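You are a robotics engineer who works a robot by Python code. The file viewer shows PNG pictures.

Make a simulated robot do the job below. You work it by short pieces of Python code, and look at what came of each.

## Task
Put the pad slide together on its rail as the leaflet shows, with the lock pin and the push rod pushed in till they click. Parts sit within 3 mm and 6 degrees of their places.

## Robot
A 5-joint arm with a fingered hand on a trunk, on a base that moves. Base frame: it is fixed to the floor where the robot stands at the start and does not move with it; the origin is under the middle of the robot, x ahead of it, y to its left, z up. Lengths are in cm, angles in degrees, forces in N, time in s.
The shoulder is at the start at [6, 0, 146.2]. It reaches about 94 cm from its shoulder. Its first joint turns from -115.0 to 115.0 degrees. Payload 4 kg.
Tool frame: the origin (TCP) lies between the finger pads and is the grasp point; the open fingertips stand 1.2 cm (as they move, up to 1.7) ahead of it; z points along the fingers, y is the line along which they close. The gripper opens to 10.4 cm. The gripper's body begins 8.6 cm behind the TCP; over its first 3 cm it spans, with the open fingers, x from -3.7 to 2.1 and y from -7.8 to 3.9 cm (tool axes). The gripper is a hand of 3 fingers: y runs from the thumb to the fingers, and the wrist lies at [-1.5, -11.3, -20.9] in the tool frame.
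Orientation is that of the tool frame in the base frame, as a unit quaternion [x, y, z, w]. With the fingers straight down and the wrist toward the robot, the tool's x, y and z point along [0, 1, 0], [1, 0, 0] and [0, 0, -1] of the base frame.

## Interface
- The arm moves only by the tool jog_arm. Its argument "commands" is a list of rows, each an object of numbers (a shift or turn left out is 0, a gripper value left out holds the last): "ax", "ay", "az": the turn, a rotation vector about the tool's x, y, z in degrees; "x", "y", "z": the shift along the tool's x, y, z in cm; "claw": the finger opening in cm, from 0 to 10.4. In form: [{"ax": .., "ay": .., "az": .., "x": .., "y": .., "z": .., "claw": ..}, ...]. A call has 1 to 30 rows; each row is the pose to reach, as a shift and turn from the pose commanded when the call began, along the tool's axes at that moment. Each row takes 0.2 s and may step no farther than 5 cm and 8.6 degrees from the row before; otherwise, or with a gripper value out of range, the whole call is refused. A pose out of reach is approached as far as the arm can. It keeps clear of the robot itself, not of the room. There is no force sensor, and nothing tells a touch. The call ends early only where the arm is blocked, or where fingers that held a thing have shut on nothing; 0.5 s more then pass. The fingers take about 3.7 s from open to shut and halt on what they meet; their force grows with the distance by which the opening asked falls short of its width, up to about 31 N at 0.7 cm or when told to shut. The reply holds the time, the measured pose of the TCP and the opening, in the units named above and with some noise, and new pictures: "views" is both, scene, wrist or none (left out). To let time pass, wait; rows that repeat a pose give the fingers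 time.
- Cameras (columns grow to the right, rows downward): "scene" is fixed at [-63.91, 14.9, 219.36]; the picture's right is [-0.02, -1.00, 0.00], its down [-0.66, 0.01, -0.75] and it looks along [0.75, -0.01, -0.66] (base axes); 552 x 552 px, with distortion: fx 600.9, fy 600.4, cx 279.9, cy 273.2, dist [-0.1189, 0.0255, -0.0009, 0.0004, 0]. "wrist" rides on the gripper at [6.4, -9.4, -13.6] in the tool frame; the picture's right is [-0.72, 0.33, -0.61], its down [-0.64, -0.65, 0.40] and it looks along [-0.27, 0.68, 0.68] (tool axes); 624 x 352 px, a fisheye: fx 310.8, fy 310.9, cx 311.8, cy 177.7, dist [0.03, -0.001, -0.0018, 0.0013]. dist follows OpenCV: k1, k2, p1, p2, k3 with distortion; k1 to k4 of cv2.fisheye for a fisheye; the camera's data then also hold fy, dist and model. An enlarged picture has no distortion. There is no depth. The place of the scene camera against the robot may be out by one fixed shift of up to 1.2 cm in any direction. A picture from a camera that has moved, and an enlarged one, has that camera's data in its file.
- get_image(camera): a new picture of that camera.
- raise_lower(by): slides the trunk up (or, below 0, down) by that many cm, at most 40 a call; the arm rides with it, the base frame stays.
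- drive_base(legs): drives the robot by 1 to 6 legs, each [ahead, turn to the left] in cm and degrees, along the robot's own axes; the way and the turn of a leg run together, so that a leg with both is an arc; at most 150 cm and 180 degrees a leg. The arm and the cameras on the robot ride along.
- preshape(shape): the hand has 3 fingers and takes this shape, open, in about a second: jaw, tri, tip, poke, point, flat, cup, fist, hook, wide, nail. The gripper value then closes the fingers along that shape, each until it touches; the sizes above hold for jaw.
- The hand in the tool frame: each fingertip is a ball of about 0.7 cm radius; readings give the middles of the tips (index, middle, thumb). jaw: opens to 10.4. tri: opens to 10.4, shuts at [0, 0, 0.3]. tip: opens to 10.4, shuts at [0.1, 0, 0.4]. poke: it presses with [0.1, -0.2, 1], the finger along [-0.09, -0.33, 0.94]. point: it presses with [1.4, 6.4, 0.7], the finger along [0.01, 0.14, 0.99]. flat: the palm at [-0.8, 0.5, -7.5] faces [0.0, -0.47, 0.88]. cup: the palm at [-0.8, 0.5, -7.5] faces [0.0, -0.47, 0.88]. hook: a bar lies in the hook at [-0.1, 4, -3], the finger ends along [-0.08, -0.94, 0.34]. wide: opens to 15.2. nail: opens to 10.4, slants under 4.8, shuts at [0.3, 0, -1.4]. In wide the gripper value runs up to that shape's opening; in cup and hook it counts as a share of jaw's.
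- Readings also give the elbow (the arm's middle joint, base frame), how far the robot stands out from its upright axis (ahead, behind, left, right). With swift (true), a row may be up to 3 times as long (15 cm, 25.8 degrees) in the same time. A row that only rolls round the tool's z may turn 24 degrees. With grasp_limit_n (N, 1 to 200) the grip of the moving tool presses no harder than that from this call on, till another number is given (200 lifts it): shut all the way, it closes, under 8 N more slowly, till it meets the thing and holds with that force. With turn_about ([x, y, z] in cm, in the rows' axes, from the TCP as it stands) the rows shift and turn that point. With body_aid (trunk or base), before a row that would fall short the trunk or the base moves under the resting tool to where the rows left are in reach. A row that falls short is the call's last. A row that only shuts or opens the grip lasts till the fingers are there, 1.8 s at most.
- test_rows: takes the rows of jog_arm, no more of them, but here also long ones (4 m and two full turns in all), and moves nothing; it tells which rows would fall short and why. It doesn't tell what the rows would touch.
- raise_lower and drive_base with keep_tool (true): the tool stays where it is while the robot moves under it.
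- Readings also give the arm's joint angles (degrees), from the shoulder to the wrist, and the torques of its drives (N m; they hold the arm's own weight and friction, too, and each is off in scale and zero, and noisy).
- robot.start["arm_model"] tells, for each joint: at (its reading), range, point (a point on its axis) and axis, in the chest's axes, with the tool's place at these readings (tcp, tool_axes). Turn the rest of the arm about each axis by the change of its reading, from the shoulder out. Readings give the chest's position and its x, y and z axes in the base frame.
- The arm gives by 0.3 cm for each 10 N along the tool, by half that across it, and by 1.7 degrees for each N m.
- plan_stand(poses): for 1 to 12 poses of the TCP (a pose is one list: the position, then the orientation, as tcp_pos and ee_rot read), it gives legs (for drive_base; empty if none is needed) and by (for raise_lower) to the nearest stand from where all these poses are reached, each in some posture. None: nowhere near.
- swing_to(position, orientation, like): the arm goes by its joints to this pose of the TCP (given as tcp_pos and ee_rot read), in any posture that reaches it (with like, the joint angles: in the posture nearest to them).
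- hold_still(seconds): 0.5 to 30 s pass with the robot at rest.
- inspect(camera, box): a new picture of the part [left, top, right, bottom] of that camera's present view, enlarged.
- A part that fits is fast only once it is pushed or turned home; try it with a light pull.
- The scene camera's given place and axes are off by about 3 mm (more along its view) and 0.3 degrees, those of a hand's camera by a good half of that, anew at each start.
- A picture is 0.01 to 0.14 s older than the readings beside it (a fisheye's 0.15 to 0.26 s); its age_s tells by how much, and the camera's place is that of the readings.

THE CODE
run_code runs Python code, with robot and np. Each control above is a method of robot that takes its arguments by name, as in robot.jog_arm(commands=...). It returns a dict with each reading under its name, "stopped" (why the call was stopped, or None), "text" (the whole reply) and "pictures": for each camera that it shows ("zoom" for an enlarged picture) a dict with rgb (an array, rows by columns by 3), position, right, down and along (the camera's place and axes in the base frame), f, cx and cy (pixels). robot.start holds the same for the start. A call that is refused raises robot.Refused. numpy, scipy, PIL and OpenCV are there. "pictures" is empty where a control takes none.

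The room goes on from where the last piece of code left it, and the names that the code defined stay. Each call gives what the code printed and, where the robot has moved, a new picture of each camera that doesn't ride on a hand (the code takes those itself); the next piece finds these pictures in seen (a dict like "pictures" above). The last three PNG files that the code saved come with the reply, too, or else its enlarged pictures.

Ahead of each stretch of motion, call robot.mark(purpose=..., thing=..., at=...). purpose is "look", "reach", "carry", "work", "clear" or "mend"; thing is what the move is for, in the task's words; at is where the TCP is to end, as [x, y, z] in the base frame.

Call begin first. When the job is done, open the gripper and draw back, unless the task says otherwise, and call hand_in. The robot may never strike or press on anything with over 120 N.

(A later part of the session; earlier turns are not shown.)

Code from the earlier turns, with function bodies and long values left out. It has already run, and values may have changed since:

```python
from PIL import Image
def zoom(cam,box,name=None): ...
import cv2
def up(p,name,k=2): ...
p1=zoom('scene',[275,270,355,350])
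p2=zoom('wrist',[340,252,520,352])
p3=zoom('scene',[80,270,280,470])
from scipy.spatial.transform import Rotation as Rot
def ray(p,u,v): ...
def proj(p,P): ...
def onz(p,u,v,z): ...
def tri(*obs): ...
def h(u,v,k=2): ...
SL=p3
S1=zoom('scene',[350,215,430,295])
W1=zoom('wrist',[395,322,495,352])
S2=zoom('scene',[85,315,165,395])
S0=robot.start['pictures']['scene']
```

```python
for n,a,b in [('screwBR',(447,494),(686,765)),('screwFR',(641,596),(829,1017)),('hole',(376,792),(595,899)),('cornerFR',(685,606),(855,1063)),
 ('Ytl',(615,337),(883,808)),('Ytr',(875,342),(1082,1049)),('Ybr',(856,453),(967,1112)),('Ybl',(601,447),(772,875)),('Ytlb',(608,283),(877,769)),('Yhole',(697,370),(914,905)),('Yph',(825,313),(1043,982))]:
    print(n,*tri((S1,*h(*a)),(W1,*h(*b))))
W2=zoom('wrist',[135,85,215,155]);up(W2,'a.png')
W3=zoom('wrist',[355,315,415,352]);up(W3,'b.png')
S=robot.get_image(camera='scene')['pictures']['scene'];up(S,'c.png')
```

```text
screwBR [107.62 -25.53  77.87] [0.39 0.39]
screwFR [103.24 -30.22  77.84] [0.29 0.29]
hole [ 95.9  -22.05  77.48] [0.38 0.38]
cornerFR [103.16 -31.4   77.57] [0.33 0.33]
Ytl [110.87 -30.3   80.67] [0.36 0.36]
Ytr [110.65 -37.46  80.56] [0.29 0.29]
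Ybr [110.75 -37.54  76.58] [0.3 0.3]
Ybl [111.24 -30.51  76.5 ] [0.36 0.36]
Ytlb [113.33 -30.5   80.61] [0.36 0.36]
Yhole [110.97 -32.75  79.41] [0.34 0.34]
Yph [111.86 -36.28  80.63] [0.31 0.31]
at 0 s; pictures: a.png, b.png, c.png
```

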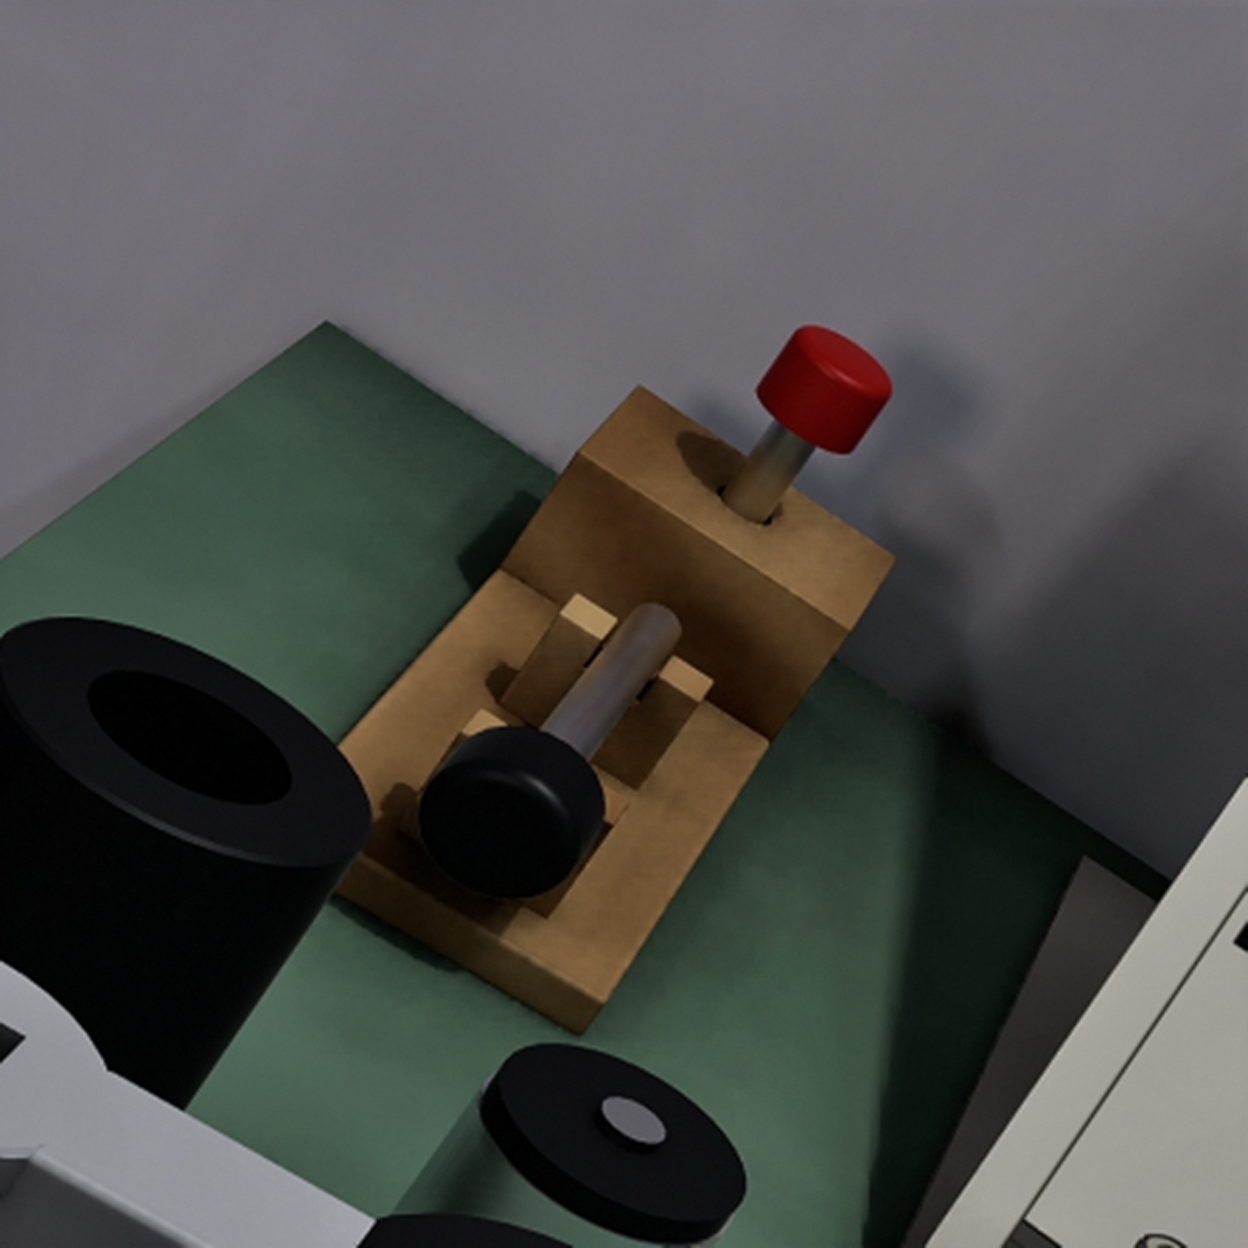

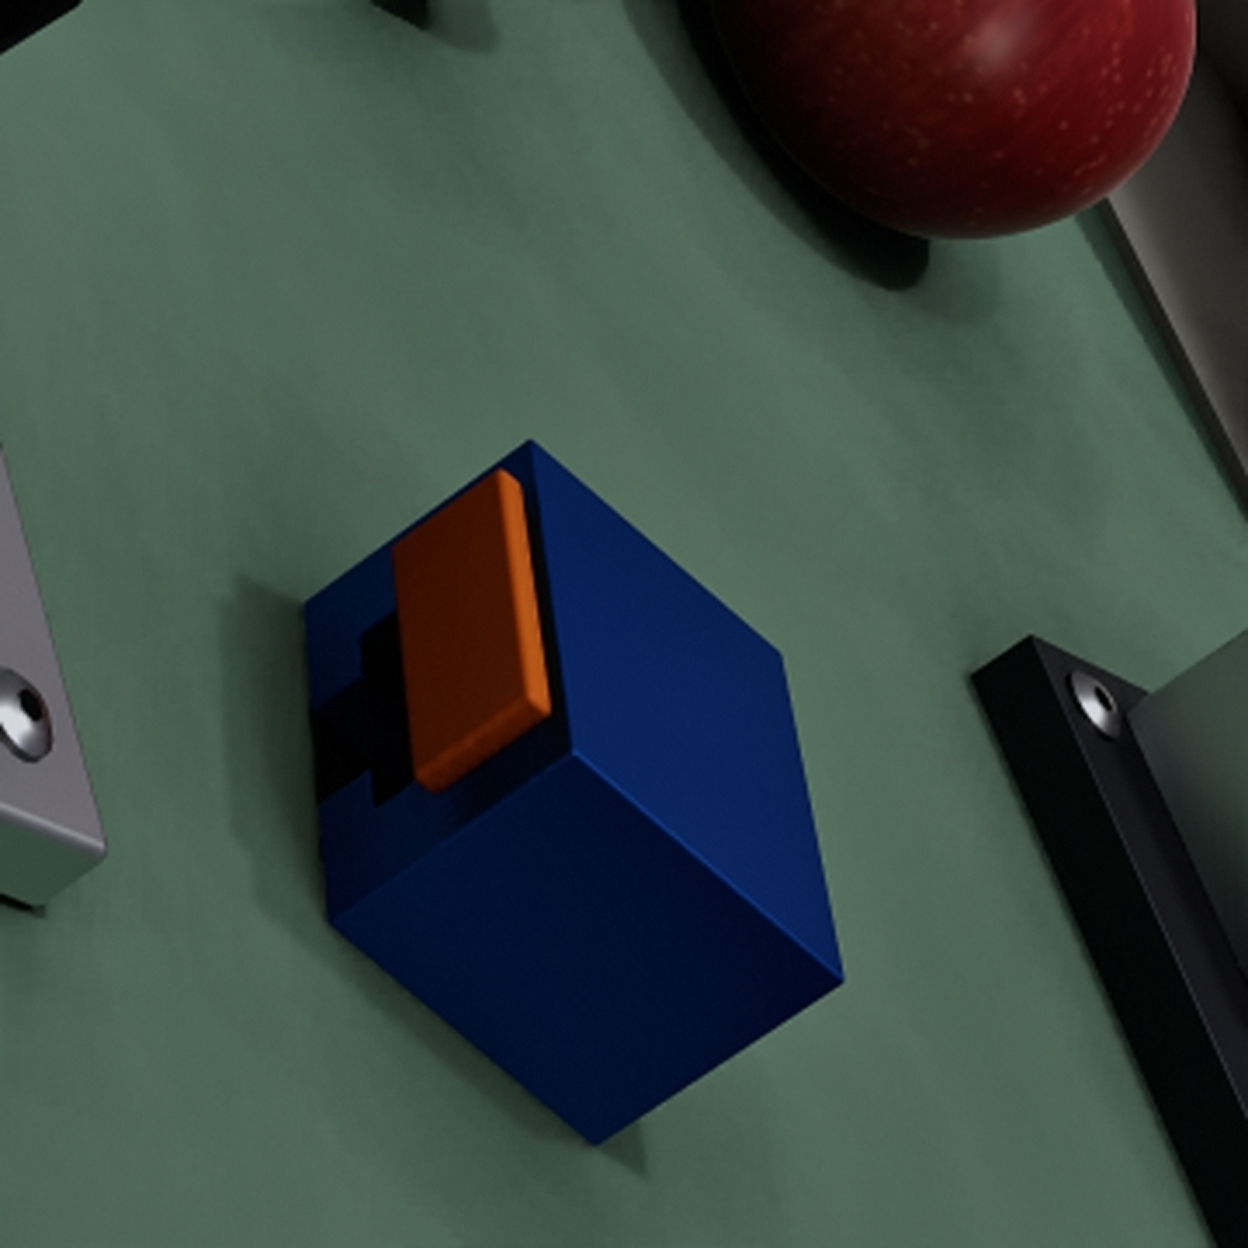

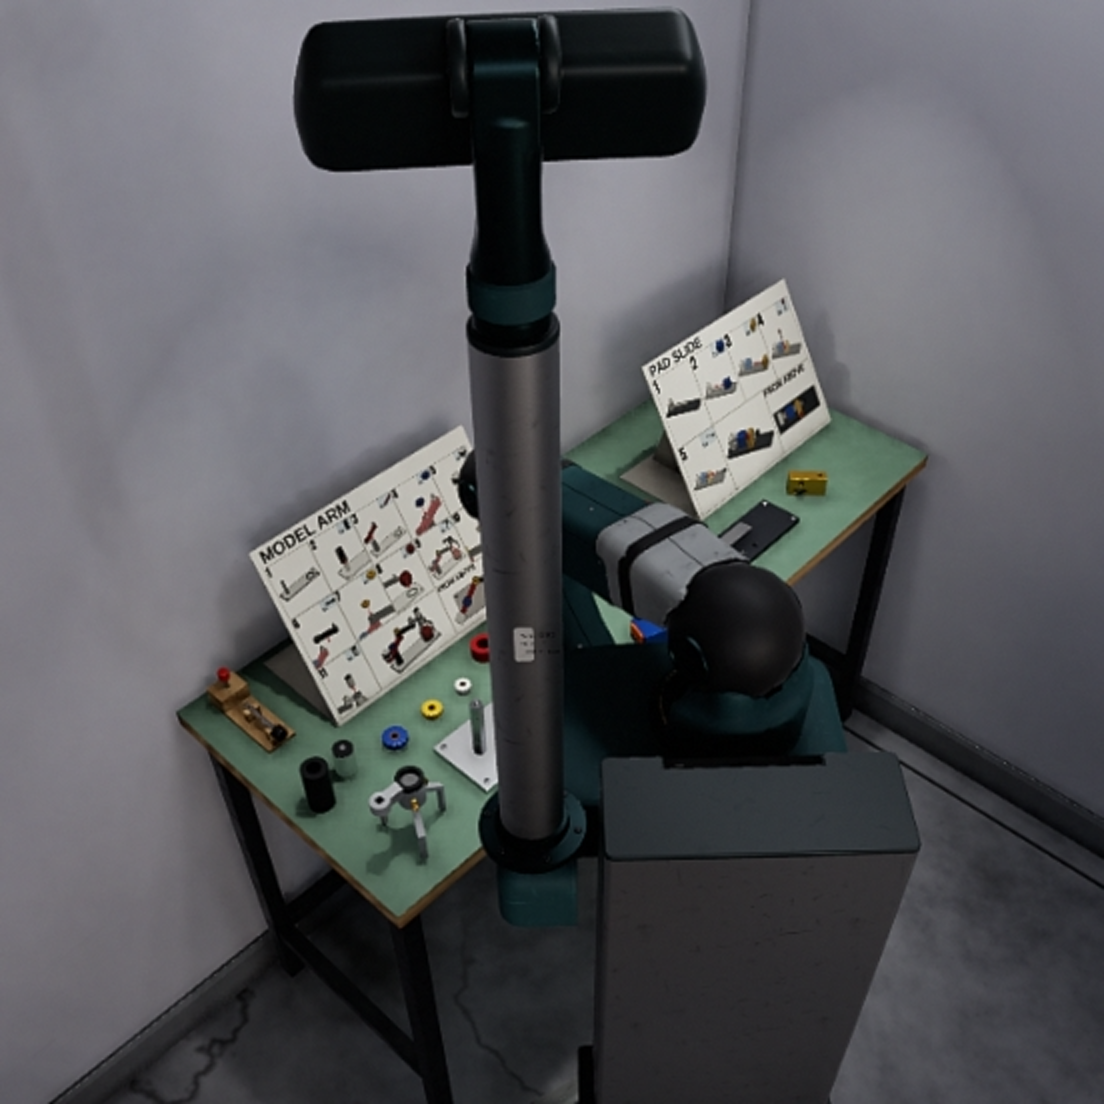

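```python
for n,a,b in [('tablecornerBL',(49,566),(327,320)),('H tlb',(258,406),(639,385)),('H tlf',(363,492),(580,452)),('H trf',(541,371),(850,628)),('H trb',(437,284),(895,556)),('H base fr top',(860,691),(605,1003)),('H base fr bot',(866,712),(583,1035)),('pin top',(372,290),(845,360)),('rodtip',(527,510),(657,625)),('knob',(755,700),(512,812))]:
    print(n,*tri((S2,*h(*a)),(W2,*h(*b))))
zt=76.5
for n,a in [('BL',(178,712)),('FL',(401,918)),('FR',(928,454))]: print(n,onz(S,*h(*a),zt))
for n,a in [('wallR floor',(870,712)),('wallR floor2',(1100,865)),('wallB floor',(70,1102)),('wallB2',(275,955)),('legFR',(845,722)),('legBL',(292,977))]: print(n,onz(S,*h(*a),0))
for n,a in [('b1',(305,605)),('b2',(329,921)),('b3',(596,1146))]: print(n,onz(W3,*h(*a),zt))
for n,a in [('t1',(531,439)),('t2',(574,752)),('t3',(844,982)),('t4',(782,655))]: print(n,onz(W3,*h(*a),zt+4.2))
for n,a in [('pBL',(165,494)),('pFL',(320,846)),('pFR',(855,1063)),('pBR',(672,741))]: print(n,onz(W1,*h(*a),77.5))
for n,a in [('leaf bl',(701,520)),('leaf br',(831,420)),('leafM bl',(339,727))]: print(n,onz(S,*h(*a),zt))
```

```text
tablecornerBL [55.38 72.06 79.58] [0.43 0.43]
H tlb [57.18 67.13 82.81] [0.5 0.5]
H tlf [54.54 64.23 82.85] [0.51 0.51]
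H trf [58.01 60.93 82.91] [0.55 0.55]
H trb [60.73 63.83 82.86] [0.58 0.58]
H base fr top [50.52 52.88 80.56] [0.55 0.55]
H base fr bot [50.43 52.81 79.97] [0.52 0.52]
pin top [57.71 64.1  86.01] [0.55 0.55]
rodtip [54.53 60.7  82.18] [0.52 0.52]
knob [48.86 54.64 82.32] [0.52 0.52]
BL [58.66 73.07 76.5 ]
FL [22.11 34.98 76.5 ]
FR [123.46 -60.91  76.5 ]
wallR floor [122.03 -62.26  -0.  ]
wallR floor2 [  77.01 -104.36    0.  ]
wallB floor [ 28.27 104.94   0.  ]
wallB2 [59.61 70.64  0.  ]
legFR [119.08 -55.6    0.  ]
legBL [54.73 66.5   0.  ]
b1 [74.39  2.47 76.5 ]
b2 [70.1   0.41 76.5 ]
b3 [72.07 -3.72 76.5 ]
t1 [74.11  2.53 80.7 ]
t2 [69.78  0.47 80.7 ]
t3 [71.74 -3.63 80.7 ]
t4 [76.08 -1.58 80.7 ]
pBL [90.75 -7.1  77.5 ]
pFL [ 84.66 -13.11  77.5 ]
pFR [103.84 -31.41  77.5 ]
pBR [109.7  -25.31  77.5 ]
leaf bl [103.88 -13.51  76.5 ]
leaf br [135.1  -43.52  76.5 ]
leafM bl [55.53 47.19 76.5 ]
at 0 s; pictures: none, as the robot has not moved
```

```python
def upg(p,name,k=2,g=0.55):
    im=(255*(p['rgb']/255.)**g).astype(np.uint8)
    Image.fromarray(cv2.resize(im,None,fx=k,fy=k,interpolation=cv2.INTER_CUBIC)).save(name)
p=zoom('scene',[120,532,552,552]);upg(p,'a.png',1)
p=zoom('wrist',[200,90,480,352]);upg(p,'b.png',1.5,0.45)
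p=zoom('wrist',[0,200,200,352]);upg(p,'c.png',1); W4=p
r=robot.get_image(camera='wrist');print(r['text'])
R0=Rot.from_quat(robot.start['ee_rot']).as_matrix()
w=r['pictures']['wrist']
print(R0.T@(w['position']-robot.start['tcp_pos']), (R0.T@np.stack([w['right'],w['down'],w['along']],1)).T.round(4).tolist())
```

```text
taken
[  6.42  -9.21 -13.46] [[-0.7173, 0.3253, -0.6162], [-0.6421, -0.6518, 0.4035], [-0.2703, 0.685, 0.6765]]
at 0 s; pictures: a.png, b.png, c.png
```

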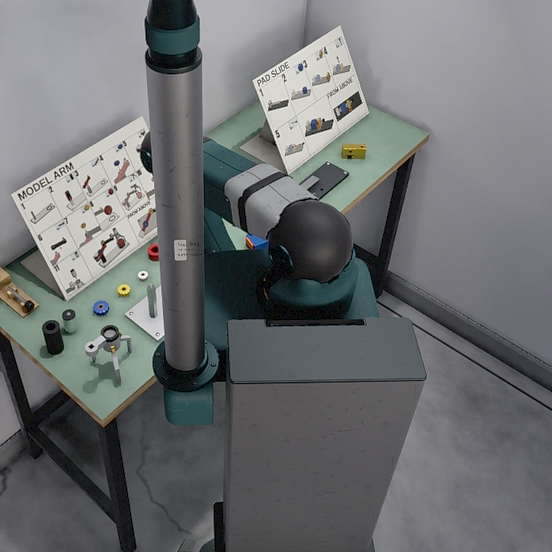

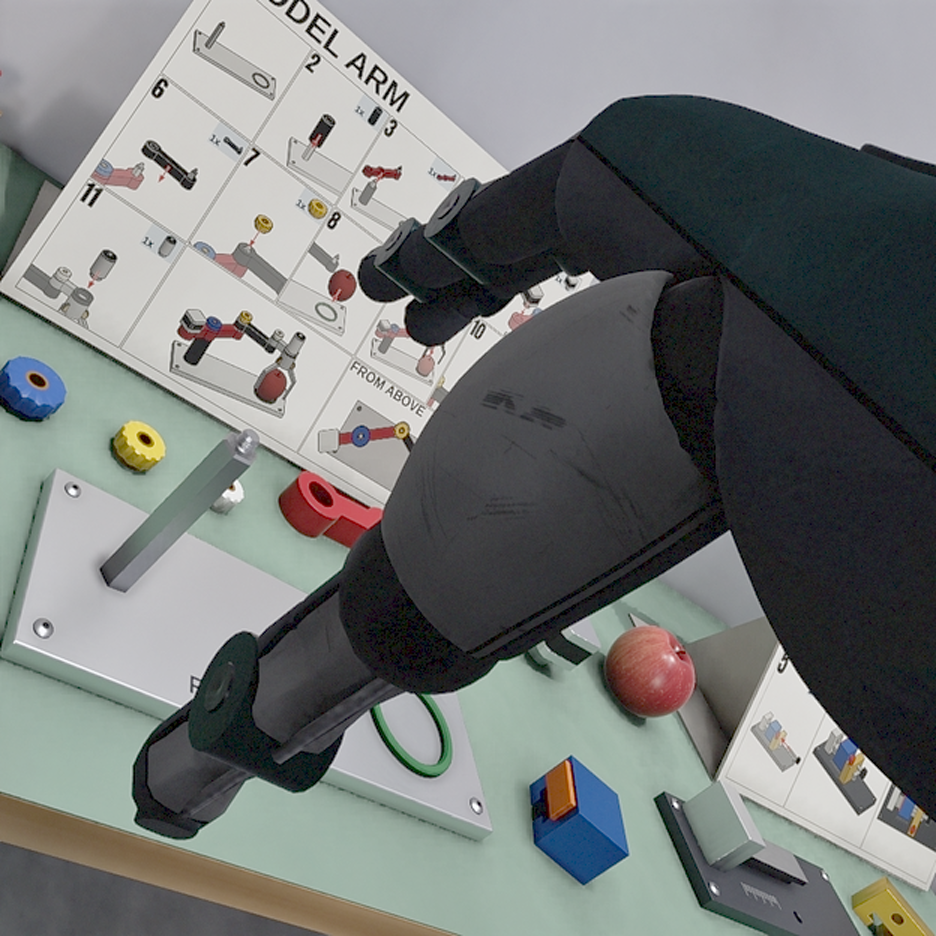

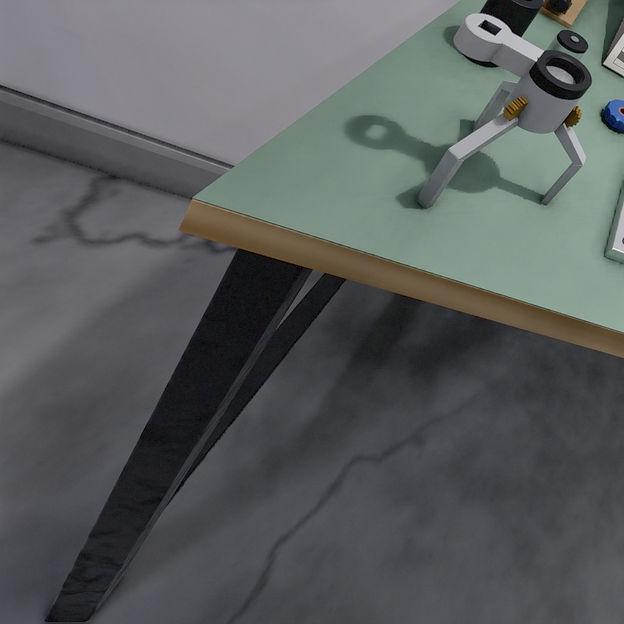

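```python
from scipy.optimize import least_squares
am=robot.start['arm_model']
Rm=np.array(am['tool_axes']).T; pm=np.array(am['tcp'])+[0,0,146.2]
print((Rm.T@(w['position']-pm)).round(3).tolist(), (Rm.T@np.stack([w['right'],w['down'],w['along']],1)).T.round(4).tolist())
def corr(p,d):
    # d: 3 shift (cm, camera axes), 3 rot (deg, camera axes)
    q={k:v for k,v in p.items()}
    Rc=np.stack([p['right'],p['down'],p['along']],1)
    q['position']=p['position']+Rc@d[:3]
    Rn=Rc@Rot.from_rotvec(np.radians(d[3:6])).as_matrix()
    q['right'],q['down'],q['along']=Rn.T
    return q
obs=[]
for n,a,b,t in [('screwBR',(447,494),(686,765),0),('screwFR',(641,596),(829,1017),0),('hole',(376,792),(595,899),0),('cornerFR',(685,606),(855,1063),0),
 ('Ytl',(615,337),(883,808),0),('Ytr',(875,342),(1082,1049),0),('Ybr',(856,453),(967,1112),1),('Ybl',(601,447),(772,875),1),('Ytlb',(608,283),(877,769),0),('Yhole',(697,370),(914,905),0),('Yph',(825,313),(1043,982),0)]:
    obs.append((n,S1,h(*a),W1,h(*b),t))
for n,a,b,t in [('tablecornerBL',(49,566),(327,320),1),('H tlb',(258,406),(639,385),0),('H tlf',(363,492),(580,452),0),('H trf',(541,371),(850,628),0),('H trb',(437,284),(895,556),0),('H base fr top',(860,691),(605,1003),0),('H base fr bot',(866,712),(583,1035),1)]:
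    obs.append((n,S2,h(*a),W2,h(*b),t))
obs.append(('FL',SL,h(665,1030),W4,(191.5,199.5),1))
def res(x):
    r=[]
    for n,ps,a,pw,b,t in obs:
        X,e=tri((corr(ps,x[:6]),*a),(corr(pw,x[6:12]),*b))
        o1,d1=ray(corr(ps,x[:6]),*a);o2,d2=ray(corr(pw,x[6:12]),*b);nn=np.cross(d1,d2);nn/=np.linalg.norm(nn)
        r.append((o1-o2)@nn/0.06)
        if t: r.append((X[2]-x[12])/0.06)
    r+=list(x[:3]/0.7)+list(x[3:6]/0.3)+list(x[6:9]/0.2)+list(x[9:12]/0.2)
    return np.array(r)
s=least_squares(res,np.r_[np.zeros(12),78.]);print(s.x,s.fun)
dS=s.x[:6];dW=s.x[6:12]
for n,ps,a,pw,b,t in obs: print(n,*tri((corr(ps,dS),*a),(corr(pw,dW),*b)))
```

```text
[6.388, -9.312, -13.485] [[-0.7192, 0.3264, -0.6134], [-0.6411, -0.6519, 0.4049], [-0.2678, 0.6844, 0.6782]]
[-0.54 -0.22  0.07 -0.32 -0.28  0.22  0.01  0.04 -0.03 -0.06 -0.06 -0.1  78.1 ] [-0.28 -1.    0.19  0.62 -0.24  0.13  0.76  0.58 -0.09 -0.57 -0.5   0.09 -0.07 -0.72 -0.12 -0.21  0.42 -0.16  0.41  0.93  0.22  0.74 -0.43 -0.63
 -0.78 -0.31  0.1  -1.07 -0.92  0.74  0.07  0.19 -0.13 -0.28 -0.29 -0.51]
screwBR [103.66 -23.51  79.38] [0.01 0.01]
screwFR [ 99.34 -28.03  79.39] [0.03 0.03]
hole [ 92.09 -20.06  79.15] [0.01 0.01]
cornerFR [ 99.26 -29.16  79.13] [0.02 0.02]
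Ytl [106.99 -28.21  81.99] [0.01 0.01]
Ytr [106.77 -35.14  81.89] [0. 0.]
Ybr [106.66 -35.13  78.14] [0.02 0.02]
Ybl [107.12 -28.32  78.07] [0. 0.]
Ytlb [109.4  -28.41  81.92] [0.01 0.01]
Yhole [107.02 -30.55  80.8 ] [0. 0.]
Yph [107.95 -34.01  81.95] [0. 0.]
tablecornerBL [56.43 74.1  78.1 ] [0.02 0.02]
H tlb [58.21 69.   81.46] [0.01 0.01]
H tlf [55.58 66.09 81.45] [0.01 0.01]
H trf [59.1  62.69 81.51] [0. 0.]
H trb [61.81 65.6  81.51] [0.01 0.01]
H base fr top [51.78 54.72 78.79] [0.03 0.03]
H base fr bot [51.72 54.67 78.15] [0.01 0.01]
FL [20.38 36.45 78.07] [0.01 0.01]
at 0 s; pictures: none, as the robot has not moved
```

```python
zt=78.1
cS=lambda p:corr(p,dS); cW=lambda p:corr(p,dW)
FL=onz(cS(SL),*h(665,1030),zt); FR=onz(cS(S),*h(928,454),zt); e1=onz(cS(S1),*h(1103,589),zt);e2=onz(cS(S1),*h(583,1042),zt)
for q in (FR,e1,e2): print(np.degrees(np.arctan2(*(q-FL)[1::-1])),np.linalg.norm(q-FL))
TA=np.degrees(np.arctan2(*(e1-FL)[1::-1]))
RT=Rot.from_euler('z',TA,degrees=True).as_matrix(); OT=FL.copy()
toT=lambda P:(np.array(P,float)-OT)@RT
toB=lambda P:np.array(P,float)@RT.T+OT
print('TA',TA,'robot',toT([0,0,0]),'scene',toT(S['position']))
for n,ps,a,pw,b,t in obs: print(n,toT(tri((corr(ps,dS),*a),(corr(pw,dW),*b))[0]))
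for n,a,b in [('pin top',(372,290),(845,360)),('rodtip',(527,510),(657,625)),('knob',(755,700),(512,812))]: print(n,toT(tri((cS(S2),*h(*a)),(cW(W2),*h(*b)))[0]))
for n,a in [('wallR floor',(870,712)),('wallR floor2',(1100,865)),('wallB floor',(70,1102)),('wallB2',(275,955)),('legFR',(845,722)),('legBL',(292,977))]: print(n,toT(onz(cS(S),*h(*a),0)))
for n,a in [('b1',(305,605)),('b2',(329,921)),('b3',(596,1146))]: print(n,toT(onz(cW(W3),*h(*a),zt)))
for n,a in [('t1',(531,439)),('t2',(574,752)),('t3',(844,982)),('t4',(782,655))]: print(n,toT(onz(cW(W3),*h(*a),zt+3.85)))
for n,a in [('pBL',(165,494)),('pFL',(320,846)),('pFR',(855,1063)),('pBR',(672,741))]: print(n,toT(onz(cW(W1),*h(*a),zt+1)))
for n,a in [('leaf bl',(701,520)),('leaf br',(831,420)),('leafM bl',(339,727))]: print(n,toT(onz(cS(S),*h(*a),zt)))
print('leafM tl',toT(tri((cS(S),*h(249,551)),(cW(w),270,50))[0]))
print('sleeve top',toT(tri((cS(S2),*h(987,933)),(cW(W2),*h(188,737)))[0]))
```

```text
-43.64554580270757 136.4645284884476
-43.76074353456669 111.52284140255291
-43.71699634592001 87.79478561982961
TA -43.76074353456669 robot [ 10.51 -40.39 -78.1 ] scene [-45.96 -73.84 141.26]
screwBR [101.63  14.32   1.28]
screwFR [101.64   8.07   1.29]
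hole [90.89  8.81  1.05]
cornerFR [102.36   7.19   1.03]
Ytl [107.29  13.23   3.89]
Ytr [111.92   8.07   3.79]
Ybr [111.84   8.     0.04]
Ybl [107.46  13.24  -0.03]
Ytlb [109.17  14.75   3.82]
Yhole [108.93  11.56   2.7 ]
Yph [112.     9.71   3.85]
tablecornerBL [ 0.01 52.15 -0.  ]
H tlb [ 4.83 49.7   3.36]
H tlf [ 4.93 45.78  3.35]
H trf [ 9.82 45.76  3.41]
H trb [ 9.77 49.73  3.41]
H base fr top [10.05 34.94  0.69]
H base fr bot [10.05 34.86  0.05]
FL [ 0.02  0.03 -0.03]
pin top [ 7.34 47.73  6.7 ]
rodtip [ 7.43 43.24  2.6 ]
knob [ 7.56 34.98  2.59]
wallR floor [138.42  -0.55 -78.1 ]
wallR floor2 [135.1  -61.72 -78.1 ]
wallB floor [-43.83  55.73 -78.1 ]
wallB2 [  2.48  52.46 -78.1 ]
legFR [131.78   2.21 -78.1 ]
legBL [  1.83  46.1  -78.1 ]
b1 [59.97 11.12  0.  ]
b2 [58.39  6.89  0.  ]
b3 [62.47  5.36  0.  ]
t1 [59.99 11.15  3.85]
t2 [58.38  6.87  3.85]
t3 [62.46  5.35  3.85]
t4 [64.09  9.63  3.85]
pBL [77.41 15.27  1.  ]
pFL [77.22  7.17  1.  ]
pFR [102.48   7.25   1.  ]
pBR [102.44  15.27   1.  ]
leaf bl [90.86 20.75  0.  ]
leaf br [132.95  20.48   0.  ]
leafM bl [15.61 31.35  0.  ]
leafM tl [15.58 46.58 26.49]
sleeve top [ 4.95 22.25  7.95]
at 0 s; pictures: none, as the robot has not moved
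```

```python
r=robot.get_image(camera='wrist');print({k:v for k,v in r.items() if k!='pictures'}); print(r['pictures']['wrist']['position'].tolist())
r=robot.test_rows(commands=[dict(z=-3),dict(z=-3,x=3),dict(z=-3,x=6),dict(z=-3,x=6,az=10)]);print(r['text']);print(r.keys())
AT=np.array(am['at']);PT=np.array(am['point']);AX=np.array(am['axis'])
JI=[0,1,3,5,6]
def fk_chest(q):
    R=np.eye(3);t=np.zeros(3);pts=[]
    for i in JI:
        a=AX[i]/np.linalg.norm(AX[i]);Ri=Rot.from_rotvec(a*np.radians(q[i]-AT[i])).as_matrix()
        pts.append(R@PT[i]+t)
        t=R@(PT[i]-Ri@PT[i])+t;R=R@Ri
    return R@np.array(am['tcp'])+t,R@Rm,pts
aT=Rm.T@AX[6];aT/=np.linalg.norm(aT); wT=Rm.T@(PT[5]-np.array(am['tcp']))
print(aT.round(4).tolist(),wT, Rm.T@(PT[6]-np.array(am['tcp'])))
print((PT[5]-PT[0])@AX[1],(PT[6]-PT[0])@AX[1])
```

```text
{'stopped': None, 'text': 'taken', 'taken': ''}
[12.71, 14.85, 109.97]
would fall short: row 1, 2, 3, 4 (row 1: joint 4 at its end (1 is at the shoulder); short by 2.2 cm and 1.0 degrees; no clear posture reaches the last pose from here; with body_aid the robot looks for a place from which the rows are in reach)
fingertips at the last pose, as now bent (base frame): [[28.2, 24.9, 107.4], [29.0, 23.4, 107.2], [18.8, 20.3, 102.2]]
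dict_keys(['stopped', 'text', 'would fall short', 'fingertips at the last pose, as now bent (base frame)', 'pictures'])
[-0.0, 0.6018, 0.7986] [ -1.51 -11.35 -20.93] [ -1.51  -7.13 -15.34]
-0.0029849999999998007 0.000946000000000571
at 0 s; pictures: scene
```

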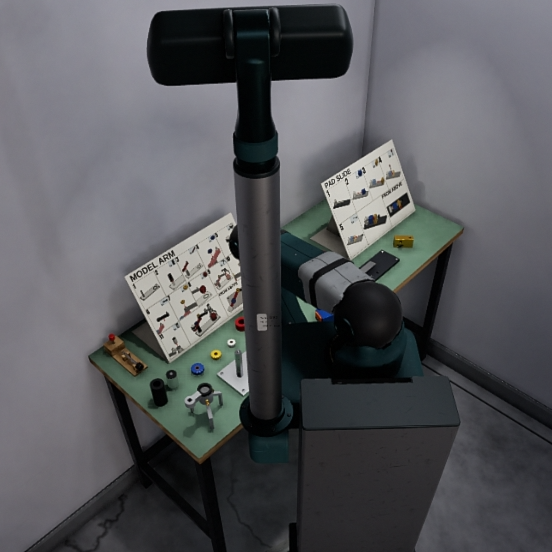

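```python
EZ=np.array([0,0,1.])
def rv(ax,deg): 
    ax=np.array(ax,float);return Rot.from_rotvec(ax/np.linalg.norm(ax)*np.radians(deg)).as_matrix()
def Rgrip(yaz,beta=0,tau=0):
    # tool y horizontal at azimuth yaz (table frame); beta: fingers lean toward tool +x (left); tau: y dips
    y=np.array([np.cos(np.radians(yaz)),np.sin(np.radians(yaz)),0]);z=-EZ;x=np.cross(y,z)
    R=np.stack([x,y,z],1)
    return rv(x,tau)@rv(y,beta)@R
def viol(p,R,Sh):
    w=p+R@wT;d=w-Sh;t=np.array([-d[1],d[0],0]);t/=np.linalg.norm(t)
    return np.degrees(np.arcsin((R@aT)@t))
from scipy.optimize import brentq,newton
def fixR(p,R,Sh,axis=None):
    if axis is None:
        w=p+R@wT;d=w-Sh;t=np.array([-d[1],d[0],0]);axis=np.cross(R@aT,t)
    a=newton(lambda a:viol(p,rv(axis,a)@R,Sh),0.,x1=1.,tol=1e-6)
    return rv(axis,a)@R,a
def ik(p,R,Sh,head,q0=None):
    Rc=rv(EZ,head);c=Sh-Rc@np.array([6,0,0.])
    pc=Rc.T@(p-c);Rr=Rc.T@R
    def f(x):
        q=np.zeros(7);q[JI]=x;P,Q,_=fk_chest(q)
        return np.r_[P-pc,20*Rot.from_matrix(Q.T@Rr).as_rotvec()]
    x0=[-np.degrees(np.arctan2(pc[1],pc[0]-6)),85,90,-30,0]
    s=least_squares(f,x0);return s.x,np.linalg.norm(s.fun)
print('rail end',[toT(onz(cS(S1),*h(*a),zt+2.4)) for a in [(272,635),(292,636),(353,672),(350,682),(135,745),(205,795)]])
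ShB=np.array([103,-40.4,54.])
Rb,bb=fixR(np.array([94.5,12.1,3.5]),Rgrip(90),ShB,[0,1,0]);print('beta blue',bb)
pb=np.array([61.23,8.25,2.5])
uA=brentq(lambda u:viol(pb,Rgrip(69.5,bb),np.array([u,-40.4,54])),20,90);print(uA)
print(ik(pb,Rgrip(69.5,bb),np.array([uA,-40.4,68.1]),0),ik(pb+[0,0,10],Rgrip(69.5,bb),np.array([uA,-40.4,68.1]),0))
print(ik(np.array([94.5,12.1,3.5]),Rb,ShB+[0,0,14],0))
py=np.array([111.8,9.95,2.7])
Ry,by=fixR(py,Rgrip(41.8,30),ShB,Rgrip(41.8)[:,1]);by+=30;print('beta y',by,ik(py,Ry,ShB,0),ik(py,Ry,ShB+[0,0,14],0))
pyp=np.array([94.3,9.1,3.7])
uC=brentq(lambda u:viol(pyp,Rgrip(0,by),np.array([u,-40.4,54])),0,80);print(uC,[ik(pyp,Rgrip(0,by),np.array([uC,-40.4,z]),0) for z in (54,46,40)])
```

```text
rail end [array([92.71, 13.61,  2.4 ]), array([93.03, 13.21,  2.4 ]), array([92.95, 11.2 ,  2.4 ]), array([92.57, 11.02,  2.4 ]), array([86.87, 13.61,  2.4 ]), array([86.54, 11.14,  2.4 ])]
beta blue 5.314583458586446
51.646114525176166
(array([-76.52, 100.09,  77.66, -35.07,   8.79]), np.float64(0.002374376880813554)) (array([-76.52,  82.8 ,  97.19, -37.31,   8.79]), np.float64(0.0023411632293366454))
(array([-97.02,  99.37,  72.68, -29.37,   8.79]), np.float64(0.0004672994106211874))
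beta y 30.922170154834532 (array([-76.1 ,  81.17, 103.66, -51.58,  44.87]), np.float64(0.002053022800415927)) (array([-76.1 , 105.4 ,  75.6 , -47.74,  44.87]), np.float64(0.002103088643664176))
28.032939696335735 [(array([-34.21, 111.32,  12.3 ,   6.01,  45.26]), np.float64(4.218160739249827)), (array([-34.28, 104.85,  12.3 ,  14.67,  45.04]), np.float64(1.1430677852340416)), (array([-34.3 ,  92.  ,  27.5 ,  13.74,  44.87]), np.float64(0.004797515835524269))]
at 0 s; pictures: none, as the robot has not moved
```

```python
LOG=[]
def note(r):
    global ST
    ST=r;LOG.append({k:v for k,v in r.items() if k not in('pictures','text')})
    p=toT(r['tcp_pos']);x,y,hd=r['robot x, y, heading']
    print('t',r['time'],'stop',r['stopped'],'tcpT',p,'open',r['opening'],'base',toT([x,y,0])[:2],round(hd-TA,2),'q',np.array(r['joint angles'])[JI],'tq',np.array(r['joint torques'])[JI])
    return r
robot.mark(purpose='reach',thing='blue carriage of the pad slide',at=toB(pb).round(1).tolist())
r=note(robot.drive_base(legs=[[0,TA],[35.1,0]]));print(r['text'])
w=robot.get_image(camera='wrist')['pictures']['wrist'];up(w,'a.png')
```

```text
t 4.4 stop None tcpT [ 74.04 -21.16  24.09] open 10.38 base [ 46.42 -40.  ] 1.16 q [ -36.3   93.   137.5 -115.2    2.8] tq [  0.18 -12.16   3.7   -0.96  -0.08]
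time: 4.4
tcp_pos: [59.19, -30.05, 102.19]
ee_rot: [0.733, 0.636, 0.174, 0.167]
opening: 10.38
shape: jaw
fingertips: [[0.55, 5.77, 0.28], [-1.11, 6.01, 0.37], [-0.01, -5.9, 0.16]]
joint angles: [-36.3, 93.0, 0.0, 137.5, 0.0, -115.2, 2.8]
joint torques: [0.18, -12.16, -0.36, 3.7, 0.08, -0.96, -0.08]
elbow: [64.2, -32.14, 140.84]
trunk travel left (down, up): [-97.5, 1.5]
robot x, y, heading: [26.21, -24.56, -42.6]
stands out: [41.4, 28.6, 32.6, 32.6]
chest position: [26.2, -24.46, 146.3]
chest axes: [[0.7361, -0.6769, 0.001], [0.6769, 0.7361, -0.0001], [-0.0006, 0.0008, 1.0]]
at 4 s; pictures: scene, a.png
```

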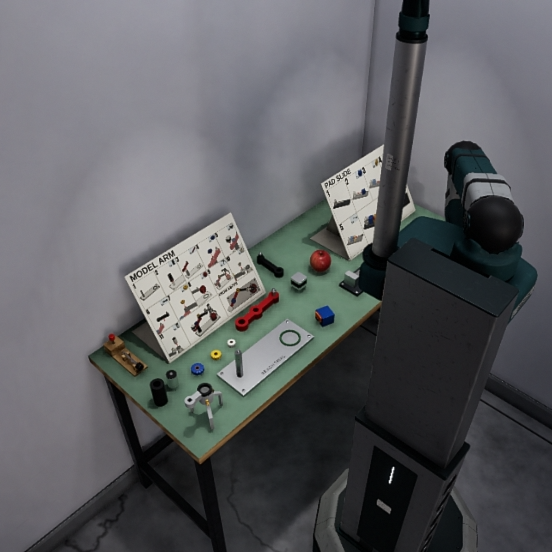

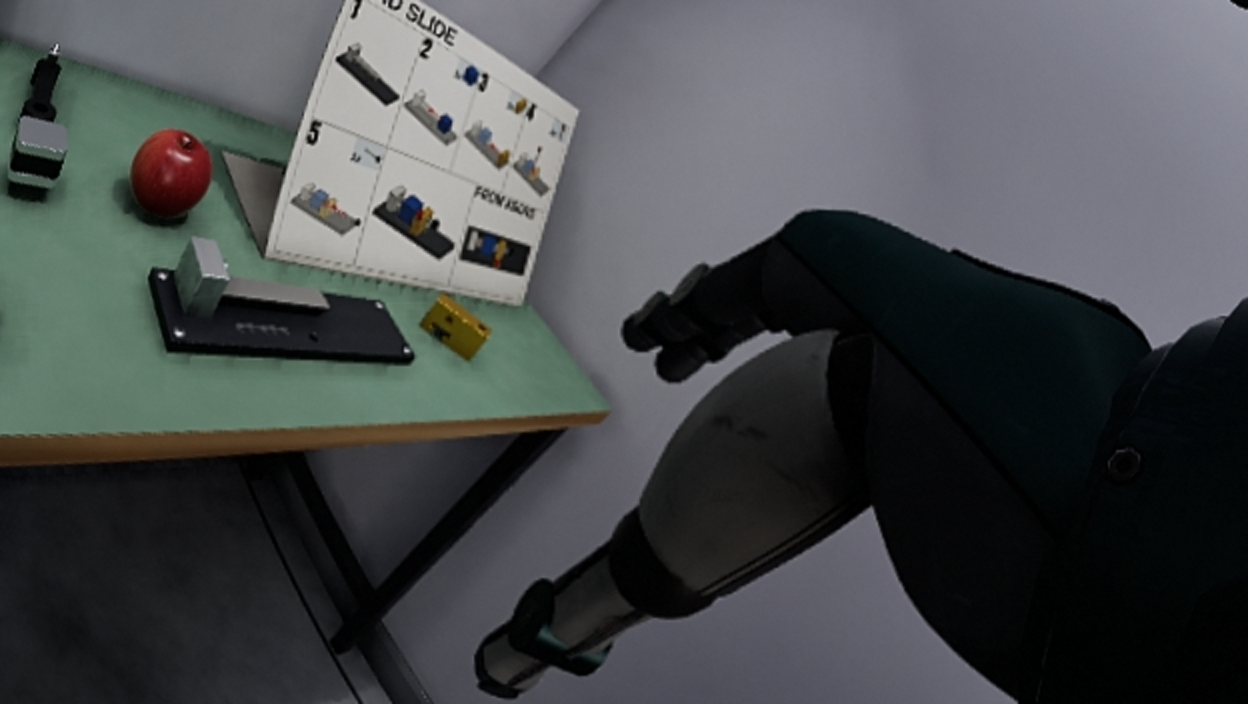

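```python
A1=zoom('wrist',[70,115,170,185]);upg(A1,'a.png',2,0.7)
A2=zoom('wrist',[150,125,250,195]);upg(A2,'b.png',2,0.7)
A3=zoom('wrist',[226,105,270,145]);upg(A3,'c.png',2,0.7)
print(A1['f'],A2['f'],A3['f'])
```

```text
1277.8 1676.7 2327.8
at 4 s; pictures: a.png, b.png, c.png
```

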